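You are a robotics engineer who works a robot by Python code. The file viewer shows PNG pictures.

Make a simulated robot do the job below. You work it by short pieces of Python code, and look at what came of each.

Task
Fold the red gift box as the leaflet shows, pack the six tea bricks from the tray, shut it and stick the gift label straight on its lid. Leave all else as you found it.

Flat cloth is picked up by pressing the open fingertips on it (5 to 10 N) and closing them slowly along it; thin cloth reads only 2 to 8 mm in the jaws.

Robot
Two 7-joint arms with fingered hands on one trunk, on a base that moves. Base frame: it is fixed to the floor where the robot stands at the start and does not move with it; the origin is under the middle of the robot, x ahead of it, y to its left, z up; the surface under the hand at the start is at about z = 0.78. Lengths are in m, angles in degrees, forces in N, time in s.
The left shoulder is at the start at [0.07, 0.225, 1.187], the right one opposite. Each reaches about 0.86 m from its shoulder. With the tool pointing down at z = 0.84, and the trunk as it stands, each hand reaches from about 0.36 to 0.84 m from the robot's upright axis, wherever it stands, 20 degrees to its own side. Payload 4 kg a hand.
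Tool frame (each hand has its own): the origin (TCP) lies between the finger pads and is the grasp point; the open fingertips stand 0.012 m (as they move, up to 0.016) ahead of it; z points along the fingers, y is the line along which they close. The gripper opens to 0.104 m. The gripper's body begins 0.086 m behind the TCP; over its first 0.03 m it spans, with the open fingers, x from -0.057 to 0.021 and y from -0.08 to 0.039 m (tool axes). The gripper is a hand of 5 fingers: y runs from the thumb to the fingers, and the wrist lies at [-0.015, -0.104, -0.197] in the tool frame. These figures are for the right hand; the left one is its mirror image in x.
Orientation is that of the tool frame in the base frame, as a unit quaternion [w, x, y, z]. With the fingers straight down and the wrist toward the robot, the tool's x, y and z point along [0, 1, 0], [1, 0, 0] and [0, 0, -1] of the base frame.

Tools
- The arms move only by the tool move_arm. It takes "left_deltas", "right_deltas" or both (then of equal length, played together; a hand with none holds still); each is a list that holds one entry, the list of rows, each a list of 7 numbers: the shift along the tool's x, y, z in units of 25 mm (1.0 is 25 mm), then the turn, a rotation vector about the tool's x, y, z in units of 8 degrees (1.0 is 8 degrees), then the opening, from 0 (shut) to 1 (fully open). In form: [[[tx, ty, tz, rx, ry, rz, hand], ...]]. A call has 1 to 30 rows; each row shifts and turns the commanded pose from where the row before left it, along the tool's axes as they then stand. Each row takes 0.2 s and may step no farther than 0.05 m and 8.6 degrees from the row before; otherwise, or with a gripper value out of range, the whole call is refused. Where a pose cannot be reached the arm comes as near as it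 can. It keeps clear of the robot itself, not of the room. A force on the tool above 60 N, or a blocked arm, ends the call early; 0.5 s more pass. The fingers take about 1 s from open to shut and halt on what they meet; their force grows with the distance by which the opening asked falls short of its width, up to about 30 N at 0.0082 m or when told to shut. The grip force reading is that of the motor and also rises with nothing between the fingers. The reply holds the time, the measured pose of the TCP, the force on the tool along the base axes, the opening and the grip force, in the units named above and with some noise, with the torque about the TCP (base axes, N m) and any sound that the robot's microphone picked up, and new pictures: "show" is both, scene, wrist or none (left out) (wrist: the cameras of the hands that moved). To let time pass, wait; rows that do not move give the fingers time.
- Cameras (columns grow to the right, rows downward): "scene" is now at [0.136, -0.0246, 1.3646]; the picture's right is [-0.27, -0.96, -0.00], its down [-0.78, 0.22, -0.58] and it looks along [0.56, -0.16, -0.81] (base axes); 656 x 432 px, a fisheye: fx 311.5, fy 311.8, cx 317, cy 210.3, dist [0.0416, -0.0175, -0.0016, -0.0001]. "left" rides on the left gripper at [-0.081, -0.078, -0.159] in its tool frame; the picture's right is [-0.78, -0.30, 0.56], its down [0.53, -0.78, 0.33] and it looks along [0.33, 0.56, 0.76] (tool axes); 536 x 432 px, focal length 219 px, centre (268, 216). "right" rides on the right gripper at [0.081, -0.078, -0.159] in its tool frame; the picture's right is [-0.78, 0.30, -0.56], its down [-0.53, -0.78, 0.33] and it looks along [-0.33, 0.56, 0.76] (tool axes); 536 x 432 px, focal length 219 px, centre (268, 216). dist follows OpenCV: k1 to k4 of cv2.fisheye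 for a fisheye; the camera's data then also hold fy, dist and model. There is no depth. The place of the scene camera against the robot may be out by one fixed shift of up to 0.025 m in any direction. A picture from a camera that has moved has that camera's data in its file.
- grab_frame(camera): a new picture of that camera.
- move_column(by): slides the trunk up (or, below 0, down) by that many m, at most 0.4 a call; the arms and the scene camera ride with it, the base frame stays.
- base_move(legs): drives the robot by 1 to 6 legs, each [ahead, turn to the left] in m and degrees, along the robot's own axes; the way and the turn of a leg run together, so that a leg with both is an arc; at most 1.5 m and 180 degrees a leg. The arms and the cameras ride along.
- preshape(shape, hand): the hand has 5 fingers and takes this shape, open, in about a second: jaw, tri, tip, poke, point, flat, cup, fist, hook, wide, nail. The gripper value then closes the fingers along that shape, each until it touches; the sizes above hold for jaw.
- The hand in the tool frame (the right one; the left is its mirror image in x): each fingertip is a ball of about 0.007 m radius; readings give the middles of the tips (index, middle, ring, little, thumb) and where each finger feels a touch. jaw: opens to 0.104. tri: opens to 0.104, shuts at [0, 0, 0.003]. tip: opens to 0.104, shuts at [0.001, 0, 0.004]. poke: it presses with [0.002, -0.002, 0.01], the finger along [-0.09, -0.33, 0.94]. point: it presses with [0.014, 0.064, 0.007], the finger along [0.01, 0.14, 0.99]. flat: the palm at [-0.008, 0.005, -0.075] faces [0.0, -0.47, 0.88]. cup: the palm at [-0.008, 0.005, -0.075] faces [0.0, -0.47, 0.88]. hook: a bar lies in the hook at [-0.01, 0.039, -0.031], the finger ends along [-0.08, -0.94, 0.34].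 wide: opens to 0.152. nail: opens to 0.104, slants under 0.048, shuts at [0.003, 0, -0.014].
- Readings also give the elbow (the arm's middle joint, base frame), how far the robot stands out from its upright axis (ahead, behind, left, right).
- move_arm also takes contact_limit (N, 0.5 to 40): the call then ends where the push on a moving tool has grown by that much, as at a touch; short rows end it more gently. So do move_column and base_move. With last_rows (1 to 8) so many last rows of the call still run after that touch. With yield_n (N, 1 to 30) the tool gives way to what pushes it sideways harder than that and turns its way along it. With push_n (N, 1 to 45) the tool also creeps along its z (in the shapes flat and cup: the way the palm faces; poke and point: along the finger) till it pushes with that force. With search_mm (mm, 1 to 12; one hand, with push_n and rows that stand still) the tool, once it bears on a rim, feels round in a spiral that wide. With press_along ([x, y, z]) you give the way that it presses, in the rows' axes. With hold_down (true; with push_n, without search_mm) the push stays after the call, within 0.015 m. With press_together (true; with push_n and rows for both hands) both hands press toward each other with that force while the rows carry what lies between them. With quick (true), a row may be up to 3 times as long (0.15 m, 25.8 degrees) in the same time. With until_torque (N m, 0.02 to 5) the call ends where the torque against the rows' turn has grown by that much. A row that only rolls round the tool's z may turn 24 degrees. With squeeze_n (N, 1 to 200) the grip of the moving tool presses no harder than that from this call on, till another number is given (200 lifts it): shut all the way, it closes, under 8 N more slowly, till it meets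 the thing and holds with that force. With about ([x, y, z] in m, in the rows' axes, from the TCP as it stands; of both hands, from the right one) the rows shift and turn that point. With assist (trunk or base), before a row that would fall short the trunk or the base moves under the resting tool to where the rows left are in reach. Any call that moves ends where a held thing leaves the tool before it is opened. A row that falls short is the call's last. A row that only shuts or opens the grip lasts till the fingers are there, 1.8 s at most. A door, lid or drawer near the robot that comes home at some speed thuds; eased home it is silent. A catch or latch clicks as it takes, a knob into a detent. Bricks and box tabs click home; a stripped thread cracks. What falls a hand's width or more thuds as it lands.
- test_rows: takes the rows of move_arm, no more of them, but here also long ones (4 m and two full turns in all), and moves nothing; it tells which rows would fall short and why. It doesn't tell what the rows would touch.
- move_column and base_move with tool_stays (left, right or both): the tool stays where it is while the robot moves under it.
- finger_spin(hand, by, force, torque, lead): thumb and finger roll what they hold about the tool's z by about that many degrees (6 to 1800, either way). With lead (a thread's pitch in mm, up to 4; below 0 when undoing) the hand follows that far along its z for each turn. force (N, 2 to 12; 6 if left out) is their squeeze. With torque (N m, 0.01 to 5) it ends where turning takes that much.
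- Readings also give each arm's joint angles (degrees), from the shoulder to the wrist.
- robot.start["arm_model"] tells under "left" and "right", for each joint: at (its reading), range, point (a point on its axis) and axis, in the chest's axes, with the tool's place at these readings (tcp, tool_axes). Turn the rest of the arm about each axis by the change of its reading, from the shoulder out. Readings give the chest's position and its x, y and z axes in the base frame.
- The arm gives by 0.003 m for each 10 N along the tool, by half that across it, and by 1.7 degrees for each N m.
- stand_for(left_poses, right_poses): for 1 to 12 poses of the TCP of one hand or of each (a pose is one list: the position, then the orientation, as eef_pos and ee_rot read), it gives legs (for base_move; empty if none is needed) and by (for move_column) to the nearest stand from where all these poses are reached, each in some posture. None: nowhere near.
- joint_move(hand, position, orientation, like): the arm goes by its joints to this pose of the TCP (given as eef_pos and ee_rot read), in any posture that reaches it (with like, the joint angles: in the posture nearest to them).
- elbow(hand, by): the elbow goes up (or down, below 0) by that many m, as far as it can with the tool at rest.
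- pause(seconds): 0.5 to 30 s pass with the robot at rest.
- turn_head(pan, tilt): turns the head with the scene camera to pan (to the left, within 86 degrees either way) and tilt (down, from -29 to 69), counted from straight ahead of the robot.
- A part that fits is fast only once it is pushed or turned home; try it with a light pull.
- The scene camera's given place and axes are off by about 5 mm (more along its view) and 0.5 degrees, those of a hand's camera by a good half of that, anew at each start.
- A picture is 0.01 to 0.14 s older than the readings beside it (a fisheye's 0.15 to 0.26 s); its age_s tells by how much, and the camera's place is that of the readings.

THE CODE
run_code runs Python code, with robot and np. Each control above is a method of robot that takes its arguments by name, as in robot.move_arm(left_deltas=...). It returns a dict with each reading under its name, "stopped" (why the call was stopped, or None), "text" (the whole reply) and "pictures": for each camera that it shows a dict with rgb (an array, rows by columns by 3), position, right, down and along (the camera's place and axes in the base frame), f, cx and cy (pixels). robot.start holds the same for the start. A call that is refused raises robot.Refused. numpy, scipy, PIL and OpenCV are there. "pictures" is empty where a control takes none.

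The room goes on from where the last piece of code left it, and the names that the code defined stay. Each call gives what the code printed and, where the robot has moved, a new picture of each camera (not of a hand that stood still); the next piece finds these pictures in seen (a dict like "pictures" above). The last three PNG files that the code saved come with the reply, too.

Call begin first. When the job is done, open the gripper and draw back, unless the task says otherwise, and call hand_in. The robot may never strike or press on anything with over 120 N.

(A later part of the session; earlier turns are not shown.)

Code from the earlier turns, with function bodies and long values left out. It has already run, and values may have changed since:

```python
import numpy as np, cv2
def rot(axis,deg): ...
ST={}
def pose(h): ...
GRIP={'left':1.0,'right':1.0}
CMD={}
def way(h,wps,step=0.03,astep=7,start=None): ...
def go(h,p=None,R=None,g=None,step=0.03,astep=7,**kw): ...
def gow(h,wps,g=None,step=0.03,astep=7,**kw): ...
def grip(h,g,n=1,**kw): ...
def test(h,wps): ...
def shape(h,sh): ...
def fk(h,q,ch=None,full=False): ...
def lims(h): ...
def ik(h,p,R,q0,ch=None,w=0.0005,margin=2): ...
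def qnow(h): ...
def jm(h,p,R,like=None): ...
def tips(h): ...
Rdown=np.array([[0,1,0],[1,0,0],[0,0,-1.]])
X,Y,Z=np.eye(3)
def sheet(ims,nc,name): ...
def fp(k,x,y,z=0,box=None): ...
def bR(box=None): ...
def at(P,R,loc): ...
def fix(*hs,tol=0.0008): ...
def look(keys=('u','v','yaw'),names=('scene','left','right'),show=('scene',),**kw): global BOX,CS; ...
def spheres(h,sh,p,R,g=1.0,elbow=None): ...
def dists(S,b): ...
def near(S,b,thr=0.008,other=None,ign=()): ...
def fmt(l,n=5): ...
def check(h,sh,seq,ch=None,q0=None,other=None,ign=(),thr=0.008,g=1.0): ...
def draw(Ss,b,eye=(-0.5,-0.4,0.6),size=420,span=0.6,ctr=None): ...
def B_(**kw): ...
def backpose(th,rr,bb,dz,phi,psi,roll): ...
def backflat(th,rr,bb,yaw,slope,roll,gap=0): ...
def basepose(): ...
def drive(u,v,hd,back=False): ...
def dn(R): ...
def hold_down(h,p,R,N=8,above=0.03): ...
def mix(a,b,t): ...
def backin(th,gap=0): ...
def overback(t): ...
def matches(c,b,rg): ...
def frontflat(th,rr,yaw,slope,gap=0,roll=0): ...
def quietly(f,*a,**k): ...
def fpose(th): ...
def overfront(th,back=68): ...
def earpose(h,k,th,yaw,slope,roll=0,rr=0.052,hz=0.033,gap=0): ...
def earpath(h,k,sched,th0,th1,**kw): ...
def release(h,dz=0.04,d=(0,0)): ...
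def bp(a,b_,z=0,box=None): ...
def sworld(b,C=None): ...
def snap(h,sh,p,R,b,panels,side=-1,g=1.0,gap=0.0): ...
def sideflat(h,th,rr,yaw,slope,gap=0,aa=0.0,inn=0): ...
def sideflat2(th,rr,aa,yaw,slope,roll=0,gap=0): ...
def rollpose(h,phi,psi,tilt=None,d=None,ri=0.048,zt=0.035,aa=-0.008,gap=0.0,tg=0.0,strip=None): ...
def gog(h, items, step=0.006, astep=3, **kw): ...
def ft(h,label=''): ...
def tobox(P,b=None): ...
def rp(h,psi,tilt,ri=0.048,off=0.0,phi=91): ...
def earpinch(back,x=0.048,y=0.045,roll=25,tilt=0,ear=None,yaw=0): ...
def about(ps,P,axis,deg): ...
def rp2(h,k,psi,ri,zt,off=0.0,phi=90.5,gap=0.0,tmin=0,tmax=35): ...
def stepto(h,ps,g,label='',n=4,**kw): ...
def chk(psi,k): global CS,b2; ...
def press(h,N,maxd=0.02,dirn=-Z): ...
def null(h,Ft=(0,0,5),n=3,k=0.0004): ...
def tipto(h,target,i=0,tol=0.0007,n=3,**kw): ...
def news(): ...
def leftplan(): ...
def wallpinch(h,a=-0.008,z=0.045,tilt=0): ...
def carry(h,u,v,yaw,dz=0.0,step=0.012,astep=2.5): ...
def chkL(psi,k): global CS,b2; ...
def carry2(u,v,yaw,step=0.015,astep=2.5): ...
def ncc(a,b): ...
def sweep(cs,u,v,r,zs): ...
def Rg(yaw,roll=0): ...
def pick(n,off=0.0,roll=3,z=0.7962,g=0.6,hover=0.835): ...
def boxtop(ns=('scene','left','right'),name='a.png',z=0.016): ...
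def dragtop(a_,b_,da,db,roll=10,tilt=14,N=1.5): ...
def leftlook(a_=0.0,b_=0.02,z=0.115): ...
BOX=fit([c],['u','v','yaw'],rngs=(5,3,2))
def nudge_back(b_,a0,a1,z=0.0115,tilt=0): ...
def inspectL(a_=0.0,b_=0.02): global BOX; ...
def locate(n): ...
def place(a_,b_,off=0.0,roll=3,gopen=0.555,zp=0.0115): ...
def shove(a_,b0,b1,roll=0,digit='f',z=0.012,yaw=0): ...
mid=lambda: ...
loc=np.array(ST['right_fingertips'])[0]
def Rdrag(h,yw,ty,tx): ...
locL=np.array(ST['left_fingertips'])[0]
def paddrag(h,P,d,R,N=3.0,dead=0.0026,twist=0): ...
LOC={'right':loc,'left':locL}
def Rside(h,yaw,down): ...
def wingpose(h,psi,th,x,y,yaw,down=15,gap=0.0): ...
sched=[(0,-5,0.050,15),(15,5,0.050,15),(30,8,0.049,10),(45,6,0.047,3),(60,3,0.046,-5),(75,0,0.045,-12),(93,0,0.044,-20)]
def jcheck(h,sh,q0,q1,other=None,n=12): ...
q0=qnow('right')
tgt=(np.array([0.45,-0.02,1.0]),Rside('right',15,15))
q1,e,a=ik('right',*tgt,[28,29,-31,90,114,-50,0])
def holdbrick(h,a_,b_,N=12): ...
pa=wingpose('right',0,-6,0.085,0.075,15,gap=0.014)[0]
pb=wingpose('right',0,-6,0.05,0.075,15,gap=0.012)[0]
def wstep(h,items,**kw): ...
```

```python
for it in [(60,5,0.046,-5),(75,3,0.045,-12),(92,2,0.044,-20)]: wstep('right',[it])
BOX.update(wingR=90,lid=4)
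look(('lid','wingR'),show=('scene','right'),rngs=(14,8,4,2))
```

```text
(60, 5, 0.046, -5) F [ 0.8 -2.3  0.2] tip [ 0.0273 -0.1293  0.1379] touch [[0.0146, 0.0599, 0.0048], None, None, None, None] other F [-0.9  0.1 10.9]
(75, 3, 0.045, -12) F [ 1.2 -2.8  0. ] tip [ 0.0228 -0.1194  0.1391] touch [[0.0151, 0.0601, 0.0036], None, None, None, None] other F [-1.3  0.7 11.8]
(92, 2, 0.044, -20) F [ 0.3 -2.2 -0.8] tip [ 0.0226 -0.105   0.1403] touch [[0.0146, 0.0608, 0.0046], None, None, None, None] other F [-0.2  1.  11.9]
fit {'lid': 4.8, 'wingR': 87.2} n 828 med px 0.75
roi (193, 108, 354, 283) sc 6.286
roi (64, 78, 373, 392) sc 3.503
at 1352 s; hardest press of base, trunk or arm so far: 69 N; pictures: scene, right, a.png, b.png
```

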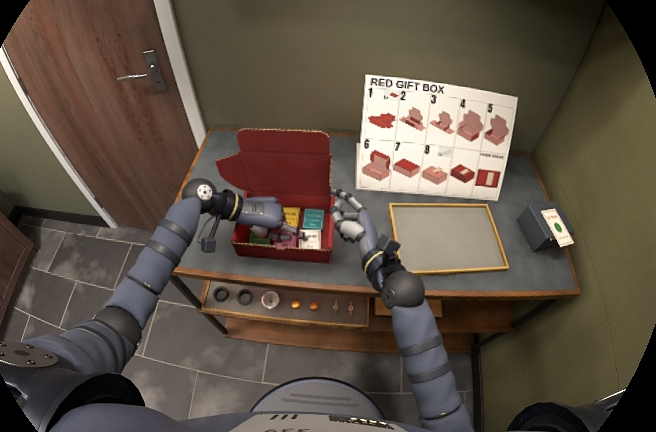

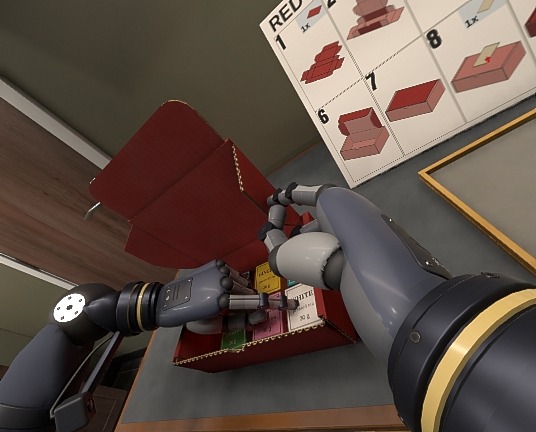

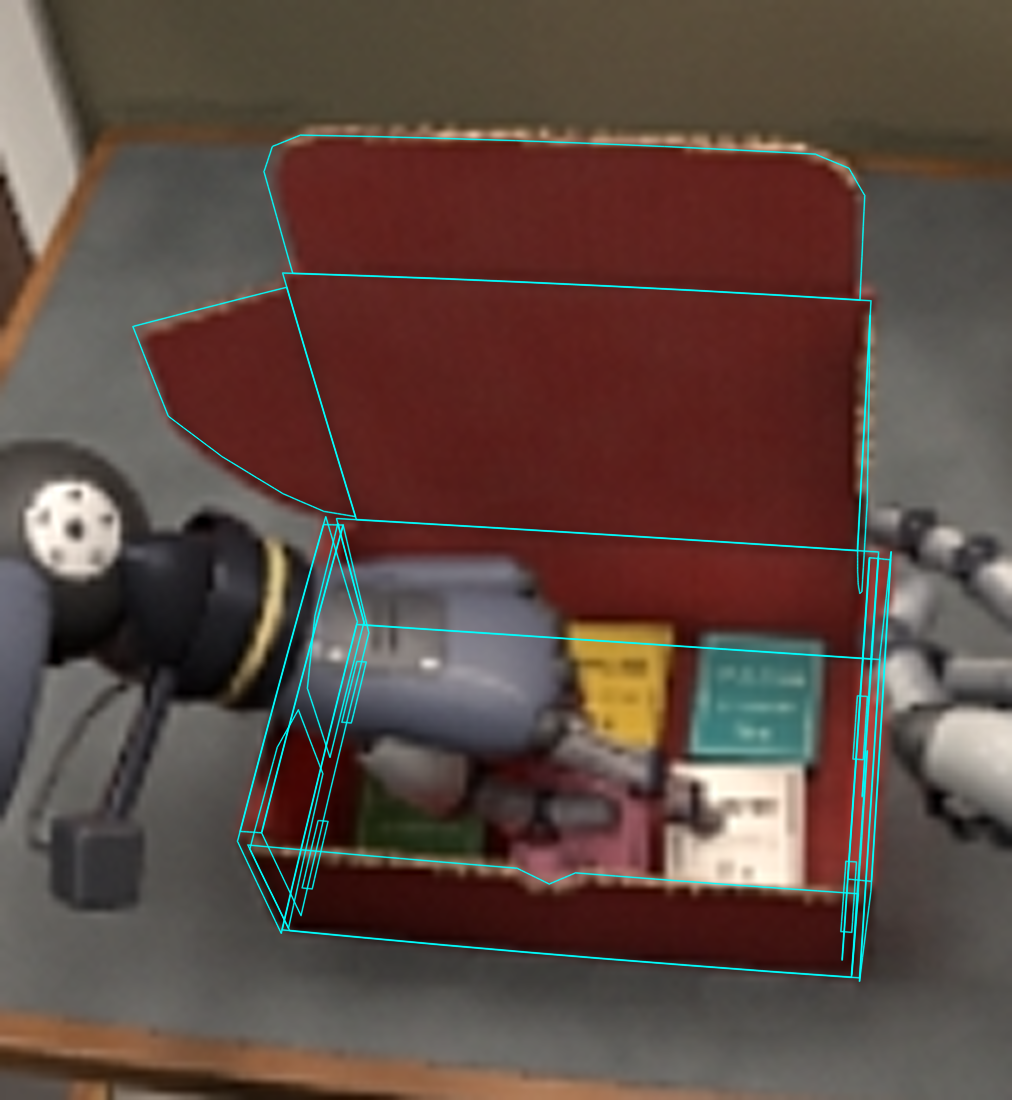

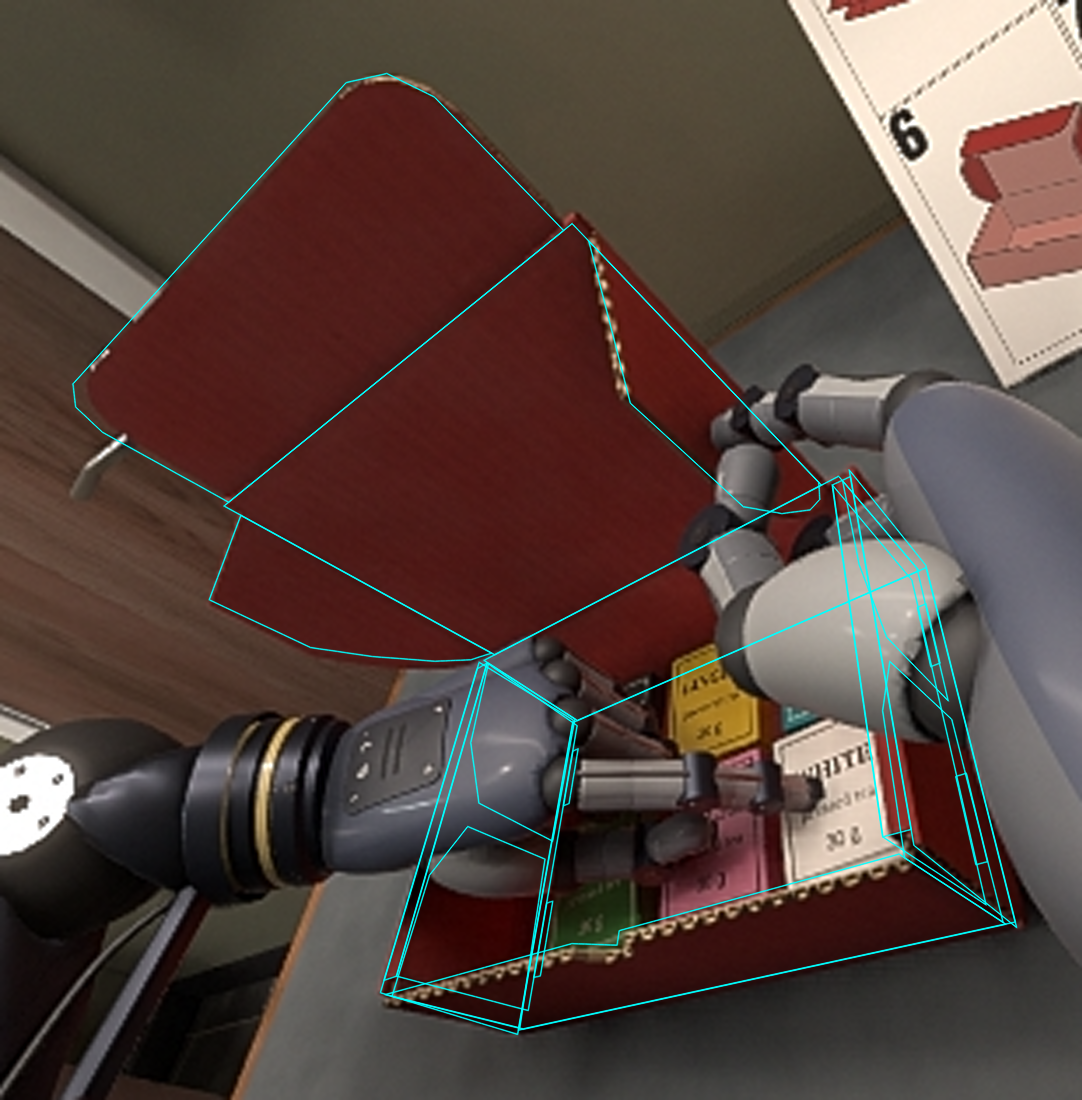

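```python
gow('right',[wingpose('right',ps,th,x,0.075,yw,gap=gp)[0] for ps,th,x,yw,gp in[(75,0,0.044,-18,0),(60,-3,0.045,-15,0.0),(48,-5,0.05,-12,0.004)]],step=0.006,quiet=True)
go('right',CMD['right'][0]+[-0.01,-0.04,0.0],quiet=True)
go('left',CMD['left'][0]+[0,0,0.03],step=0.01,quiet=True)
go('left',*at(bp(-0.03,-0.03,0.125),CMD['left'][1],locL),quiet=True)
go('left',*at(bp(-0.04,0.17,0.14),CMD['left'][1],locL),quiet=True)
BOX.update(wingR=58,lid=-5)
look(('u','v','yaw','lid','wingR','wingL'),show=('scene',),rngs=(14,8,4,2))
```

```text
fit {'u': 0.5258, 'v': 0.2927, 'yaw': -0.3, 'lid': 2.4, 'wingR': 46.2, 'wingL': 7.5} n 1122 med px 0.52
roi (194, 105, 371, 284) sc 6.145
at 1361 s; hardest press of base, trunk or arm so far: 69 N; pictures: scene, right, left, a.png
```

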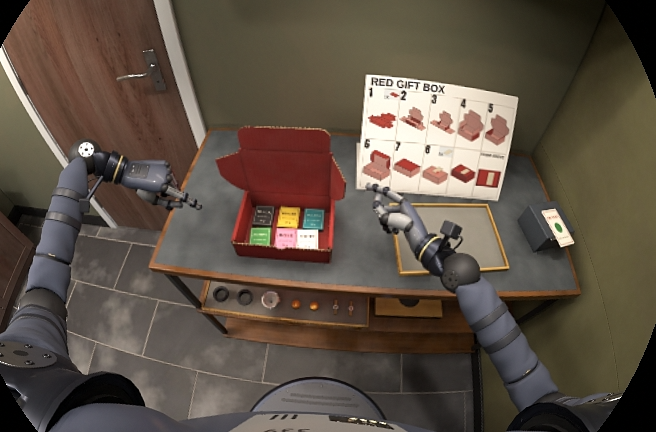

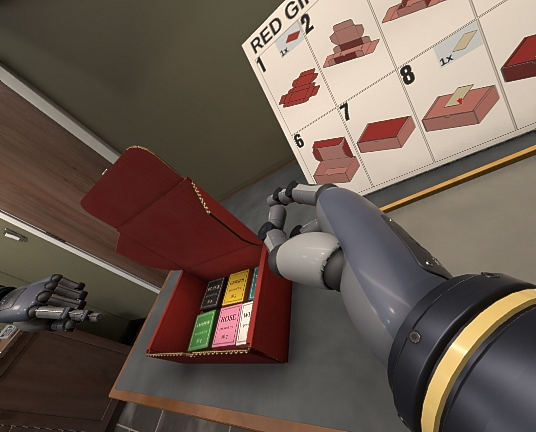

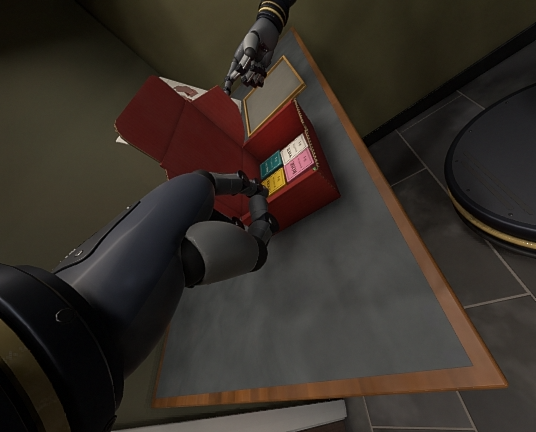

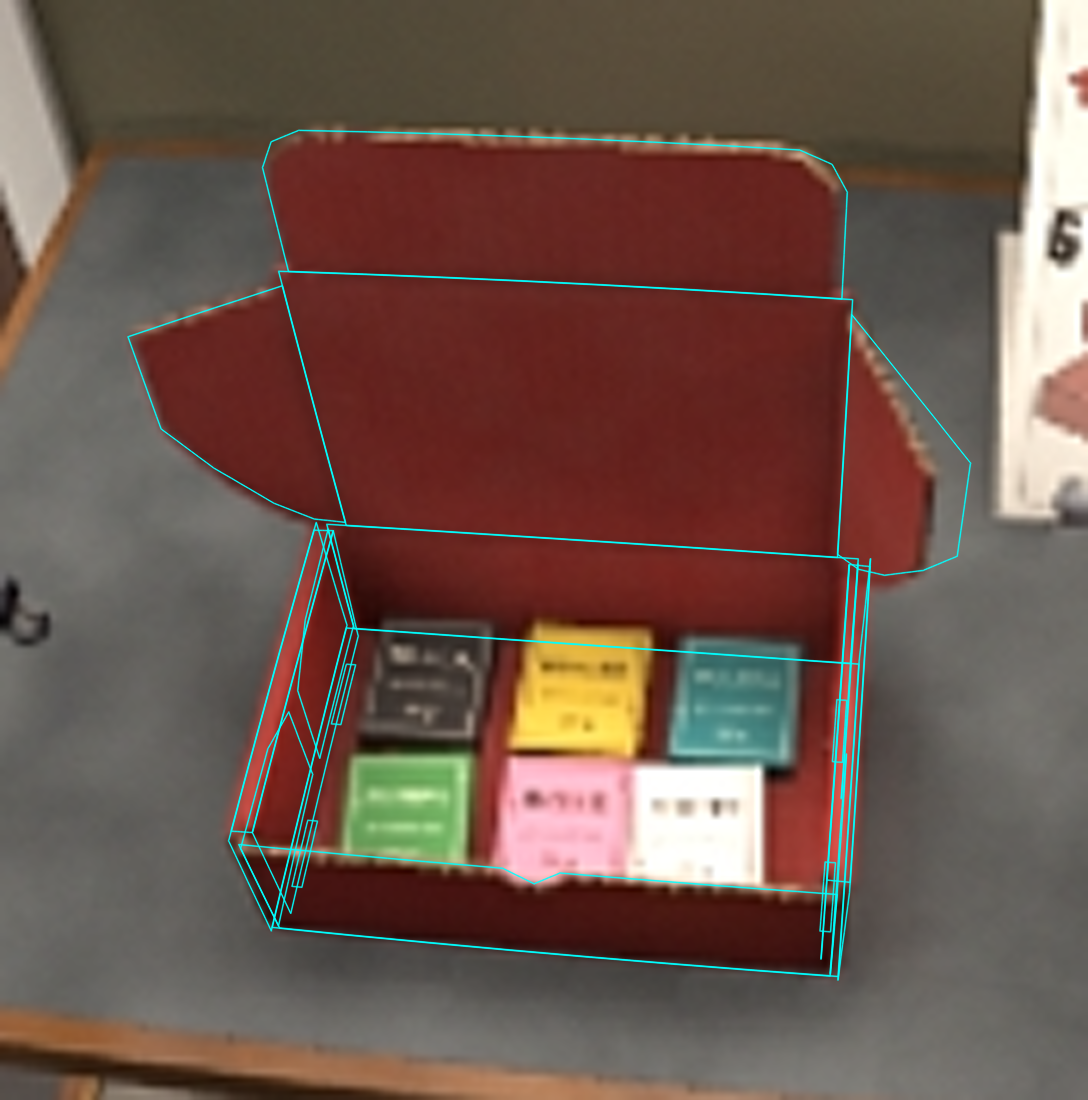

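```python
BOX.update(wingR=62); look(('lid','wingR'),show=(),rngs=(4,2))
res=[]
for a_ in(-0.023,-0.033):
  for b_ in(0.05,0.06):
    for yw in(-8,-15,-22,-30):
      for ty in(-5,-15):
        for tx in(0,12):
            R=Rdrag('right',yw,ty,tx); S=spheres('right','point',*at(bp(a_,b_,0.021),R,loc))
            n_=sorted(sum([near(S,B_(lid=l,wingL=w),0.03,ign=(('table','index'),('base','index'))) for l,w in((2,0),(22,40),(8,93))],[]))+[(0.03,'','')]
            res.append((n_[0],a_,b_,yw,ty,tx))
res.sort(reverse=True)
for r in res[:8]: print(r)
```

```text
fit {'lid': 2.3, 'wingR': 61.1} n 1130 med px 0.51
((0.01853077359216042, 'front', 'thumb1'), -0.023, 0.05, -8, -15, 0)
((0.01853077359216037, 'front', 'thumb1'), -0.023, 0.06, -8, -15, 0)
((0.017555835253658066, 'front', 'thumb1'), -0.023, 0.06, -15, -5, 0)
((0.011783534784294794, 'wingR', 'wrist'), -0.023, 0.05, -15, -5, 0)
((0.011206069636748792, 'wingR', 'wrist'), -0.033, 0.06, -8, -5, 0)
((0.00908212952079523, 'front', 'thumb1'), -0.023, 0.05, -15, -15, 0)
((0.009082129520795184, 'front', 'thumb1'), -0.023, 0.06, -15, -15, 0)
((0.008657065950083363, 'front', 'thumb1'), -0.033, 0.05, -8, -15, 0)
at 1361 s; hardest press of base, trunk or arm so far: 69 N; pictures: none, as the robot has not moved
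```

```python
def pcheck(h,sh,wps,b=None,thr=0.012,other=None,ign=(),g=None,step=0.02):
    b=b or BOX; q=qnow(h); worst=[]; emax=0; lo,hi=lims(h); mm=999
    for i,(p,R) in enumerate(way(h,wps,step,8)):
        q,e,a=ik(h,p,R,q); emax=max(emax,e); el=fk(h,q,None,True)[2][3]; mm=min(mm,np.min(np.minimum(q-lo,hi-q)))
        worst+=[(d,k,nm+'@%d'%i) for d,k,nm in near(spheres(h,sh,p,R,GRIP[h] if g is None else g,el),b,thr,other,ign)[:1]]
    worst.sort(); print(h,'ik %.0fmm margin %.0f'%(emax,mm),np.round(q).astype(int),fmt(worst,4)); return not worst or worst[0][0]>0.003
R=Rdrag('right',-10,-13,0)
wps=[at(bp(-0.06,-0.17,0.17),Rside('right',0,25),loc),at(bp(-0.07,-0.08,0.15),R,loc),at(bp(-0.06,0.055,0.13),R,loc),at(bp(-0.025,0.056,0.10),R,loc),at(bp(-0.023,0.056,0.03),R,loc)]
ok=pcheck('right','point',wps,ign=(('table','index'),('base','index')))
pa=wingpose('left',5,2,0.085,0.075,15,gap=0.014)[0]; pb=wingpose('left',5,2,0.05,0.075,15,gap=0.010)[0]
wl=[(pa[0]+[-0.04,0.02,0.02],pa[1]),pa,pb]
ok2=pcheck('left','point',wl)
if ok and ok2:
    gow('left',wl[:2],quiet=True)
    gow('right',wps,step=0.025,quiet=True); fix('right')
    go('right',CMD['right'][0]-[0,0,0.012],step=0.002,contact_limit=3,quiet=True); press('right',12,maxd=0.012); print(tobox(tips('right'))[0])
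    go('left',*pb,step=0.012); print(tobox(tips('left'))[0])
```

```text
right ik 0mm margin 15 [ 48  11 -71  84  47 -54 -19] 
left ik 0mm margin 20 [ 26  34  -4  58 111 -81 -11] wingL/index3@16:8
t=1372.8 | R p=[0.5047 0.2824 0.8129] F=[ 0.5 -0.2  0.3] op=0.0002 err=[-0.4  0.8 -2. ] 0.3deg
right press [-1.  -1.1 10.2] [0.5043 0.2858 0.8034] moved 0.0075 
[-0.0243  0.0572  0.022 ]
t=1379.3 | L p=[0.5474 0.4609 0.9107] F=[-0.2  0.3  0.1] op=0.0000 err=[1.  0.5 0.3] 0.5deg
   > right_touch: [[0.0196, 0.068, 0.0044], -, -, -, -]
[0.0798 0.1485 0.1432]
at 1379 s; hardest press of base, trunk or arm so far: 69 N; pictures: scene, right, left
```

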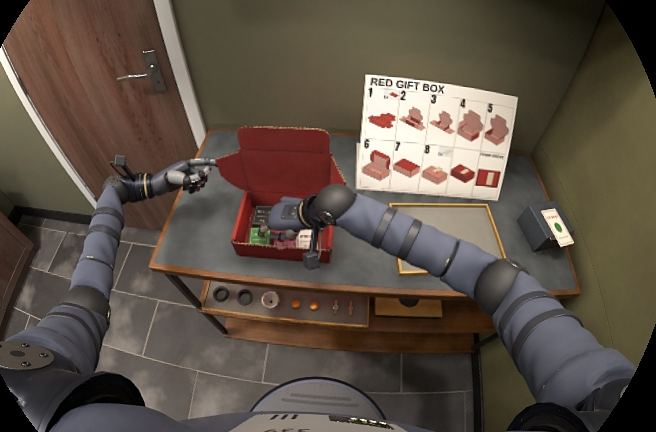

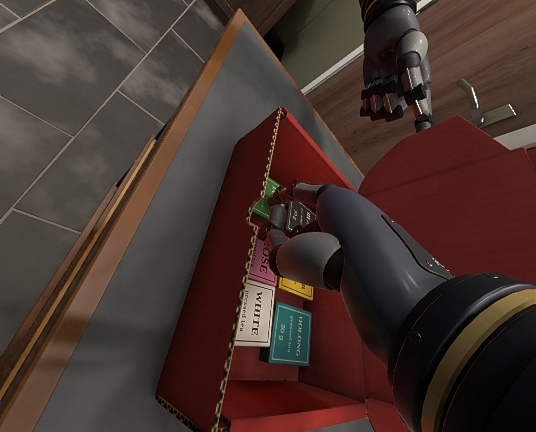

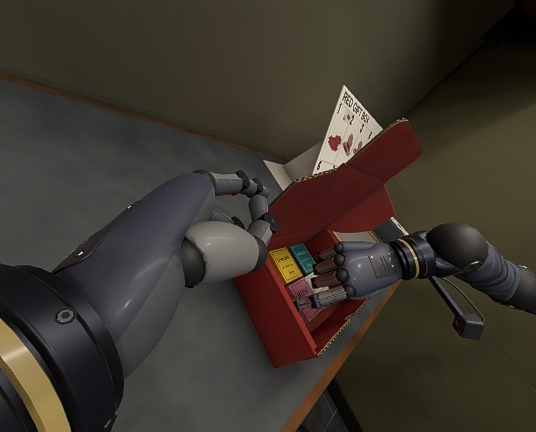

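```python
for it in [(5,2,0.05,15),(18,9,0.05,15),(31,11,0.049,10),(46,9,0.047,3)]: wstep('left',[it])
BOX.update(wingL=42,lid=13)
look(('lid','wingL'),show=('scene',),rngs=(8,4,2))
```

```text
(5, 2, 0.05, 15) F [-0.1 -0.1  0.6] tip [0.0689 0.1473 0.143 ] touch [[-0.0135, 0.0611, 0.0039], None, None, None, None] other F [-1.1 -1.9 11.2]
(18, 9, 0.05, 15) F [ 1.1  0.5 -1. ] tip [0.05   0.1475 0.1421] touch [[-0.0141, 0.0583, 0.0023], None, None, None, None] other F [-0.5 -1.5 11. ]
(31, 11, 0.049, 10) F [1.8 1.  0.8] tip [0.0366 0.1441 0.1387] touch [[-0.0142, 0.0587, 0.0037], None, None, None, None] other F [-0.2 -1.  11.6]
(46, 9, 0.047, 3) F [ 1.6  2.8 -0.2] tip [0.0284 0.1352 0.1388] touch [[-0.0136, 0.0595, 0.0034], None, None, None, None] other F [ 0.1 -1.5 10.4]
fit {'lid': 10.7, 'wingL': 42.2} n 897 med px 0.75
roi (195, 116, 364, 283) sc 6.509
at 1388 s; hardest press of base, trunk or arm so far: 69 N; pictures: scene, left, a.png
```

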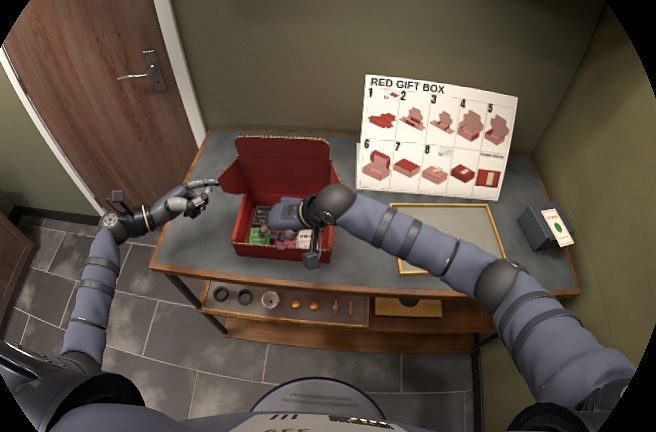

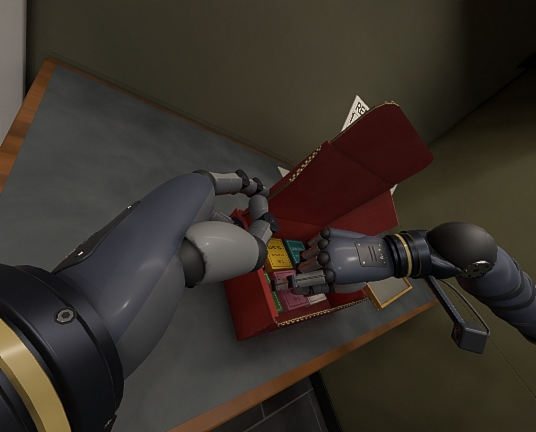

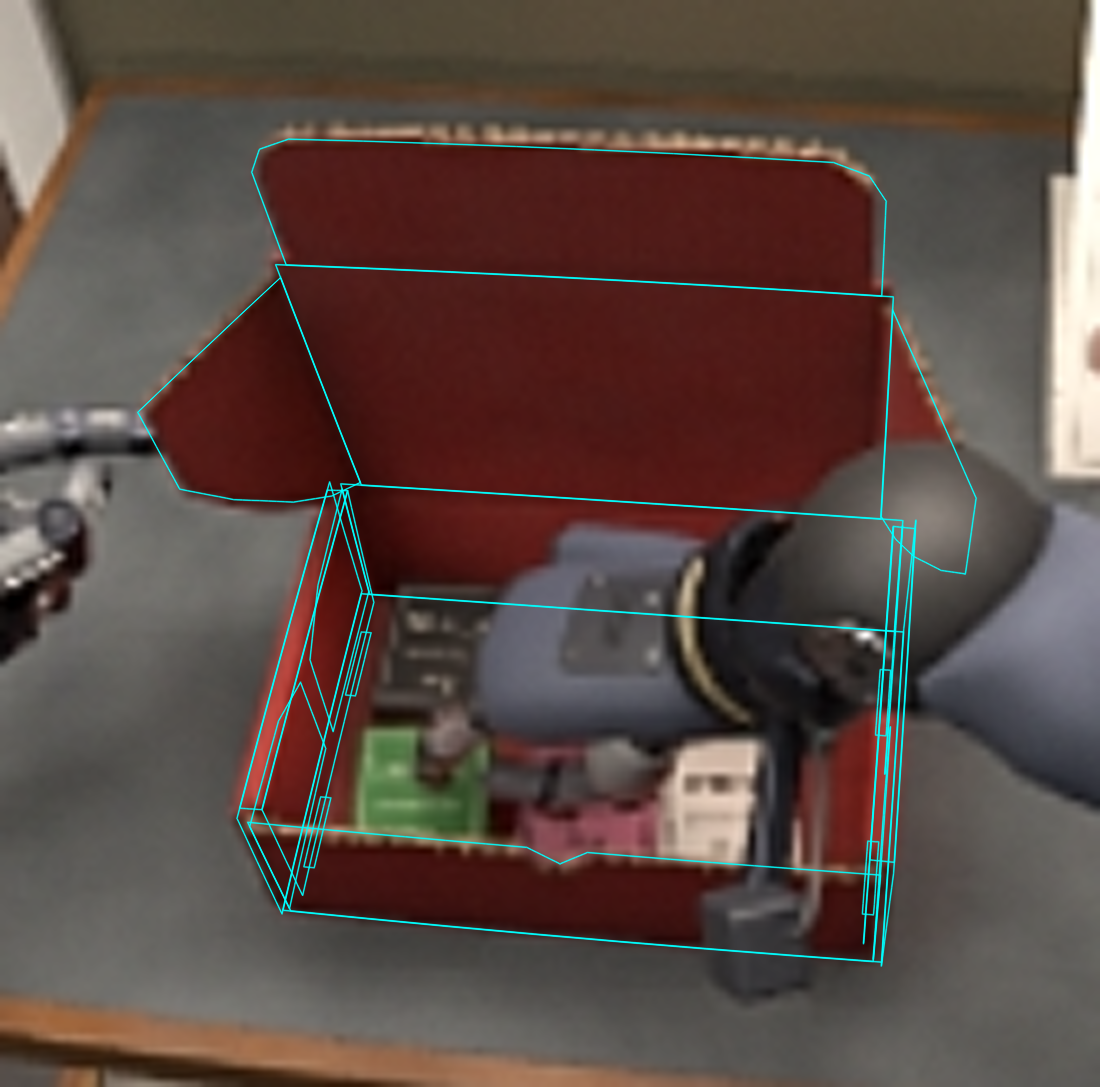

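```python
SR=spheres('right','point',*pose('right'))
print(fmt(near(spheres('left','point',*wingpose('left',91,3,0.044,0.075,-15)[0]),BOX,0.03,other=SR,ign=(('wing',''),))))
for it in [(60,7,0.046,-4),(75,5,0.045,-10),(91,3,0.044,-15)]: wstep('left',[it])
gow('left',[wingpose('left',ps,th,x,0.075,yw,gap=gp)[0] for ps,th,x,yw,gp in[(75,2,0.044,-15,0),(60,1,0.045,-13,0.0),(48,0,0.05,-12,0.004)]],step=0.006,quiet=True)
go('left',CMD['left'][0]+[-0.01,0.04,0.0],quiet=True)
go('right',CMD['right'][0]+[0,0,0.02],step=0.007,quiet=True)
gow('right',wps[::-1][1:4]+[at(bp(-0.07,-0.16,0.17),CMD['right'][1],loc)],quiet=True)
BOX.update(wingL=60,lid=3)
look(('u','v','yaw','lid','wingR','wingL'),show=('scene',),rngs=(6,4,2))
```

```text
(60, 7, 0.046, -4) F [ 0.6  0.7 -0.7] tip [0.0209 0.1271 0.139 ] touch [[-0.0153, 0.0593, 0.0043], None, None, None, None] other F [-1.4 -1.6 11.2]
(75, 5, 0.045, -10) F [0.2 1.4 1. ] tip [0.0203 0.116  0.1402] touch [[-0.0146, 0.0605, 0.0053], None, None, None, None] other F [-0.1 -1.3 12.1]
(91, 3, 0.044, -15) F [-0.4  2.6 -0.1] tip [0.0193 0.103  0.1412] touch [[-0.0148, 0.0611, 0.0047], None, None, None, None] other F [ 0.  -0.8 11.4]
fit {'u': 0.5245, 'v': 0.2936, 'yaw': 0.2, 'lid': 3.0, 'wingR': 58.8, 'wingL': 58.9} n 1230 med px 0.51
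roi (200, 107, 365, 284) sc 6.215
at 1402 s; hardest press of base, trunk or arm so far: 69 N; pictures: scene, right, left, a.png
```

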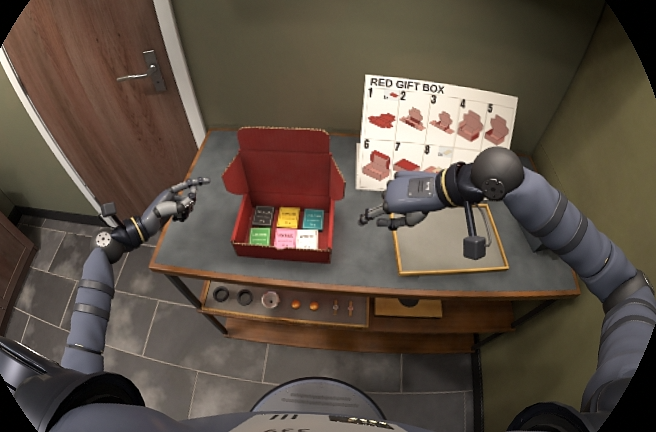

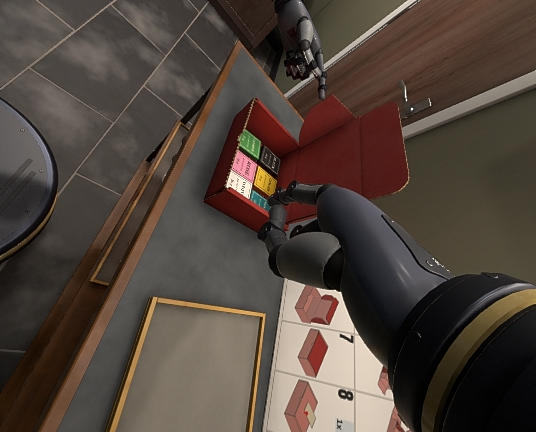

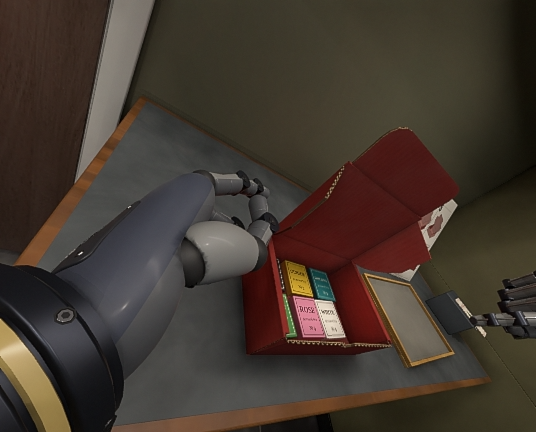

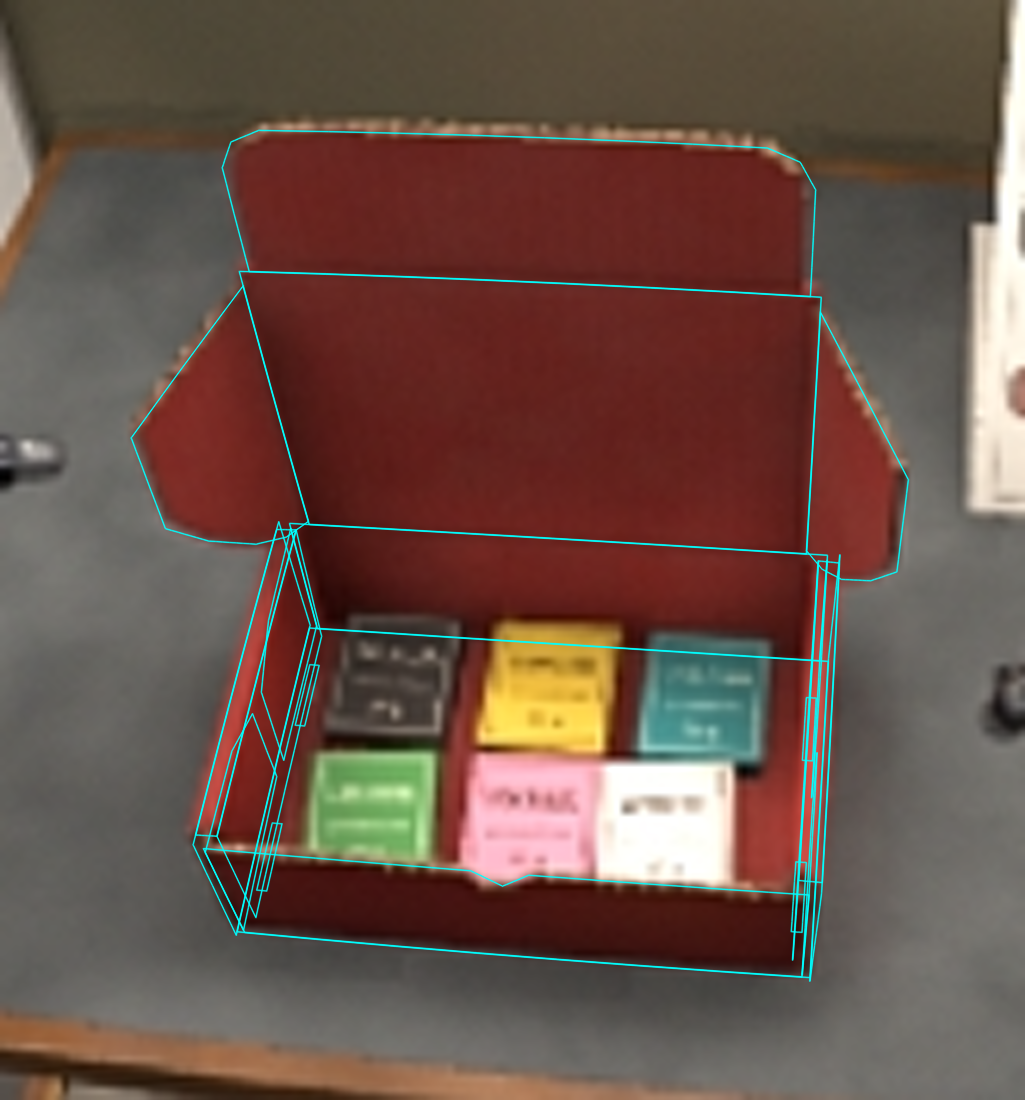

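```python
def flappose(psi,pitch,th=3,s=0.049,b_=0.0,up=0.0):
    b=B_(flap=psi,lid=th+90-BOX['back']); R=bR()@rot(Y,-pitch)@Rdown
    p,R=at(fp('flap',s,b_,-0.00125,b),R,[0,0,0.0035]); return (p-R[:,2]*up,R),b
fs_=[(0,15),(20,26),(45,42),(70,58),(90,72)]
for h in('left','right'):
    seq=[flappose(0,15,up=0.05)+(0.4,)]+[flappose(ps,pt)+(0.03,) for ps,pt in fs_]
    o=check(h,'tri',seq,thr=0.01)
    test(h,[s[0] for s in seq])
sheet([draw([o[i][0]],o[i][1],eye=(-0.1,-1,0.2),ctr=bp(-0.05,0,0.2)) for i in(1,3,5)],3,'b.png')
```

```text
0 ik 0mm [  57   27  -44  116   23 -100   50] | 
1 ik 0mm [ 52  28 -47 114  19 -93  51] | flap/thumb3:-0 flap/index3:1 flap/middle3:1 flap/index2:8
2 ik 0mm [ 46  32 -50 122   5 -87  56] | flap/thumb3:-0 flap/index3:1 flap/middle3:1
3 ik 0mm [ 36  36 -56 128 -20 -78  66] | flap/thumb3:-0 flap/middle3:1 flap/index3:1 flap/thumb2:8
4 ik 0mm [ 28  38 -64 124 -50 -70  82] | flap/thumb3:-1 flap/index3:1 flap/middle3:1 flap/thumb2:6
5 ik 0mm [ 26  37 -70 113 -74 -71 100] | flap/thumb3:-1 flap/middle3:1 flap/index3:1 flap/thumb2:5
every row is in reach
left fingertips at the last pose, as now bent (base frame): [[0.609, 0.13, 1.047], [0.542, 0.172, 1.0], [0.54, 0.188, 0.999], [0.539, 0.201, 1.0], [0.574, 0.135, 1.026]]
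0 ik 0mm [  73   -4  -66   89   18 -100   68] | 
1 ik 0mm [ 69  -3 -70  86  15 -95  70] | flap/thumb3:-0 flap/middle3:1 flap/index3:1 flap/index2:8
2 ik 0mm [ 67  -1 -76  95   4 -96  77] | flap/thumb3:-0 flap/index3:1 flap/middle3:1
3 ik 0mm [ 64   1 -88  99 -15 -97  86] | flap/thumb3:-0 flap/index3:1 flap/middle3:1 flap/thumb2:8
4 ik 0mm [  62    0 -100   96  -33 -100   95] | flap/thumb3:-1 flap/middle3:1 flap/index3:1 flap/thumb2:6
5 ik 0mm [  60   -2 -109   86  -47 -103  104] | flap/thumb3:-1 flap/middle3:1 flap/index3:1 flap/thumb2:5
every row is in reach
right fingertips at the last pose, as now bent (base frame): [[0.616, 0.16, 1.049], [0.537, 0.156, 1.0], [0.527, 0.143, 0.999], [0.521, 0.132, 1.0], [0.583, 0.173, 1.026]]
at 1402 s; hardest press of base, trunk or arm so far: 69 N; pictures: scene, b.png
```

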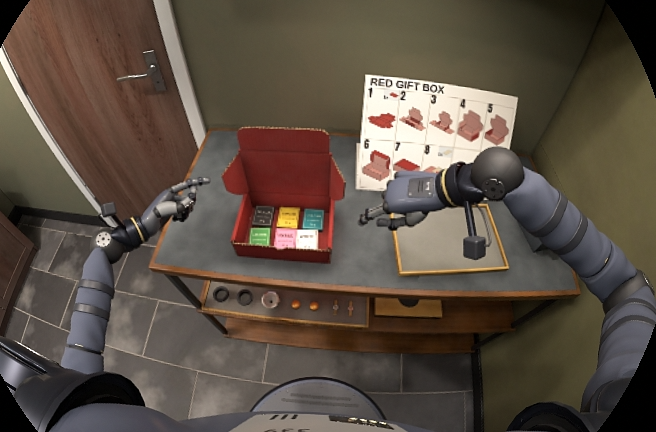

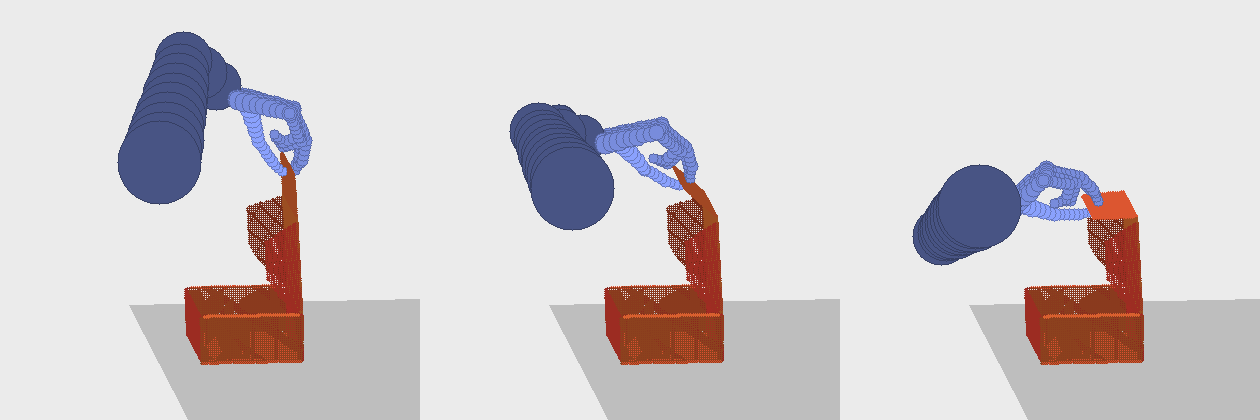

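```python
go('left',CMD['left'][0]+[-0.06,0.02,0.08],quiet=True); shape('left','tri')
hov=flappose(0,15,up=0.055)[0]
wl=[(np.array([0.50,0.42,1.09]),mix(CMD['left'],hov,0.5)[1]),(hov[0]+[-0.02,0.02,0.02],hov[1]),hov]
if pcheck('left','tri',wl,g=0.4,thr=0.03):
    gow('left',wl,g=0.35,quiet=True); fix('left'); grip('left',0.35,quiet=True)
    print(qnow('left'),ST['left_elbow'])
    look(('u','v','yaw','lid','flap'),show=('left','right'),rngs=(4,2))
```

```text
t=1403.8 | L p=[0.436  0.4786 0.9927] F=[ 0.1 -0.4  0.9] op=0.0933 err=[ 2.2 -2.5  2.8] 0.4deg
left ik 0mm margin 13 [ 61  30 -48 116  26 -99  54] 
t=1409.2 | L p=[0.573  0.2936 1.0943] F=[0.9 0.  0.7] op=0.0372 err=[ 0.4 -0.1 -0. ] 0.2deg
[ 62.8  30.8 -50.6 116.2  27.9 -97.9  56.1] [0.3289 0.5604 1.1031]
fit {'u': 0.5259, 'v': 0.2934, 'yaw': 0.0, 'lid': 3.1, 'flap': -0.3} n 1222 med px 0.52
roi (213, 196, 536, 432) sc 3.406
roi (182, 73, 429, 254) sc 4.453
at 1410 s; hardest press of base, trunk or arm so far: 69 N; pictures: scene, left, a.png, b.png
```

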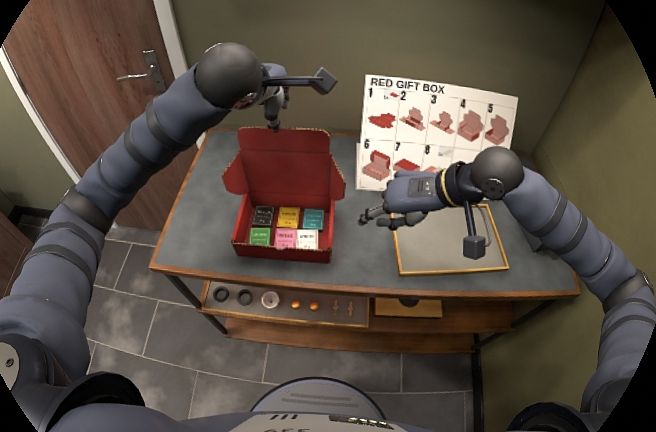

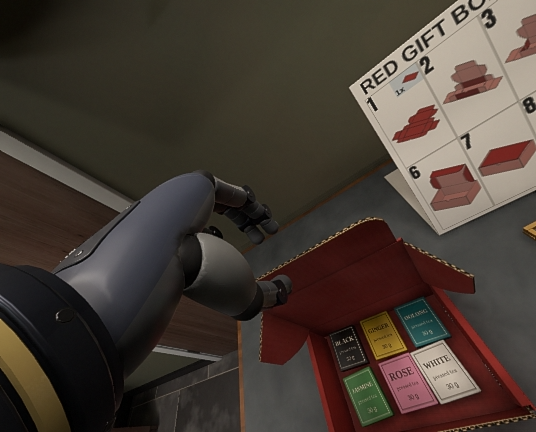

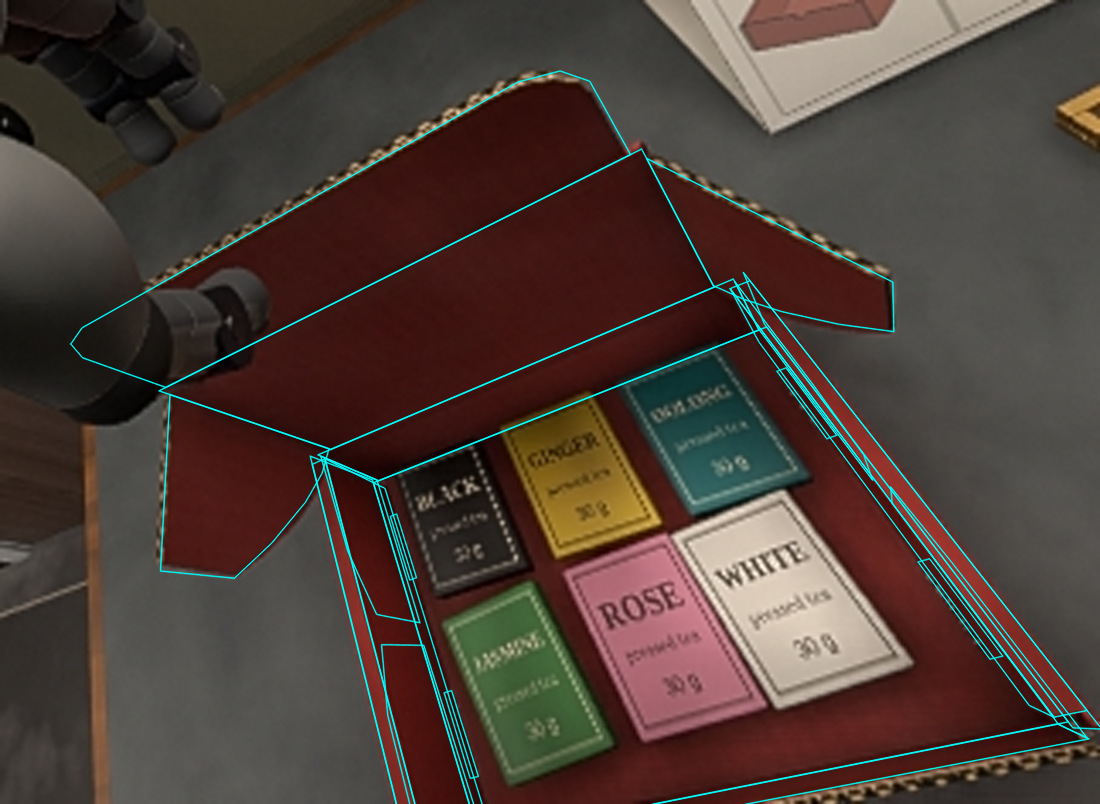

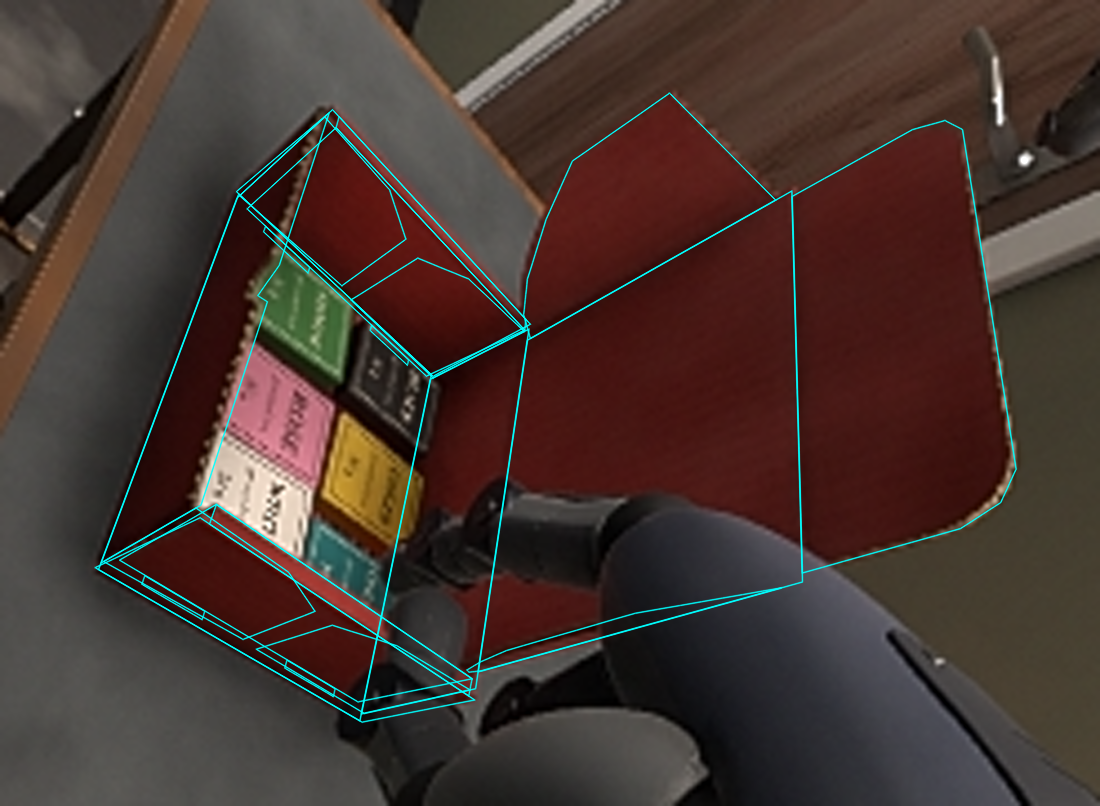

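```python
go('left',*flappose(0,15,s=0.046)[0],step=0.012,quiet=True); fix('left')
grip('left',0.0,n=1,squeeze_n=20); print(ST['left_grip_force'])
def fstep(items):
    P=[]
    for ps,pt in items: P.append(flappose(ps,pt,s=0.046)[0])
    gow('left',P,step=0.004,astep=3,quiet=True); grip('left',0,n=2,quiet=True); print(items[-1],np.round(ST['left_force'],1),ST['left_opening'],ST['left_touch']); news()
for it in[(10,21),(20,27),(32,34),(45,42)]: fstep([it])
BOX.update(flap=42); look(('u','v','yaw','lid','flap'),show=('right',),rngs=(10,6,3,2))
```

```text
t=1411.7 | L p=[0.5882 0.2929 1.0386] F=[-0.1 -0.7  0.7] op=0.0372 err=[-0.3 -0.5  0.4] 0.5deg
t=1413.6 | L p=[0.5883 0.2929 1.0381] F=[-0.6 -0.7 -1.2] op=0.0000 err=[-0.2 -0.5 -0.1] 0.5deg
   > left_touch: [[-0.0091, -0.0017, 0.0027], [0.0087, -0.0014, 0.0017], -, -, [-0.001, -0.0049, 0.0035]]
20.3
(10, 21) [-0.2 -0.7  0.5] 0.0 [[-0.008, -0.0022, 0.0033], [0.007, -0.0009, 0.0024], None, None, [-0.0003, -0.0054, 0.0035]]
(20, 27) [-0.3  0.3  1. ] 0.0 [[0.0005, 0.0028, 0.0028], [0.0043, 0.0022, 0.0037], None, None, [-0.0006, -0.0044, 0.004]]
(32, 34) [-1.5  0.6  5.4] 0.0 [[-0.0086, 0.0005, 0.003], [0.0069, 0.0002, 0.0027], None, None, [-0.0011, -0.0042, 0.0039]]
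(45, 42) [-3.2  0.9  9.5] 0.0 [[-0.011, 0.0033, -0.0132], [0.0075, -0.0009, 0.0038], None, None, [-0.0013, -0.0044, 0.0028]]
fit {'u': 0.5276, 'v': 0.2937, 'yaw': 0.1, 'lid': 11.8, 'flap': 18.0} n 767 med px 0.55
roi (184, 62, 407, 255) sc 4.933
at 1420 s; hardest press of base, trunk or arm so far: 69 N; pictures: scene, left, a.png
```

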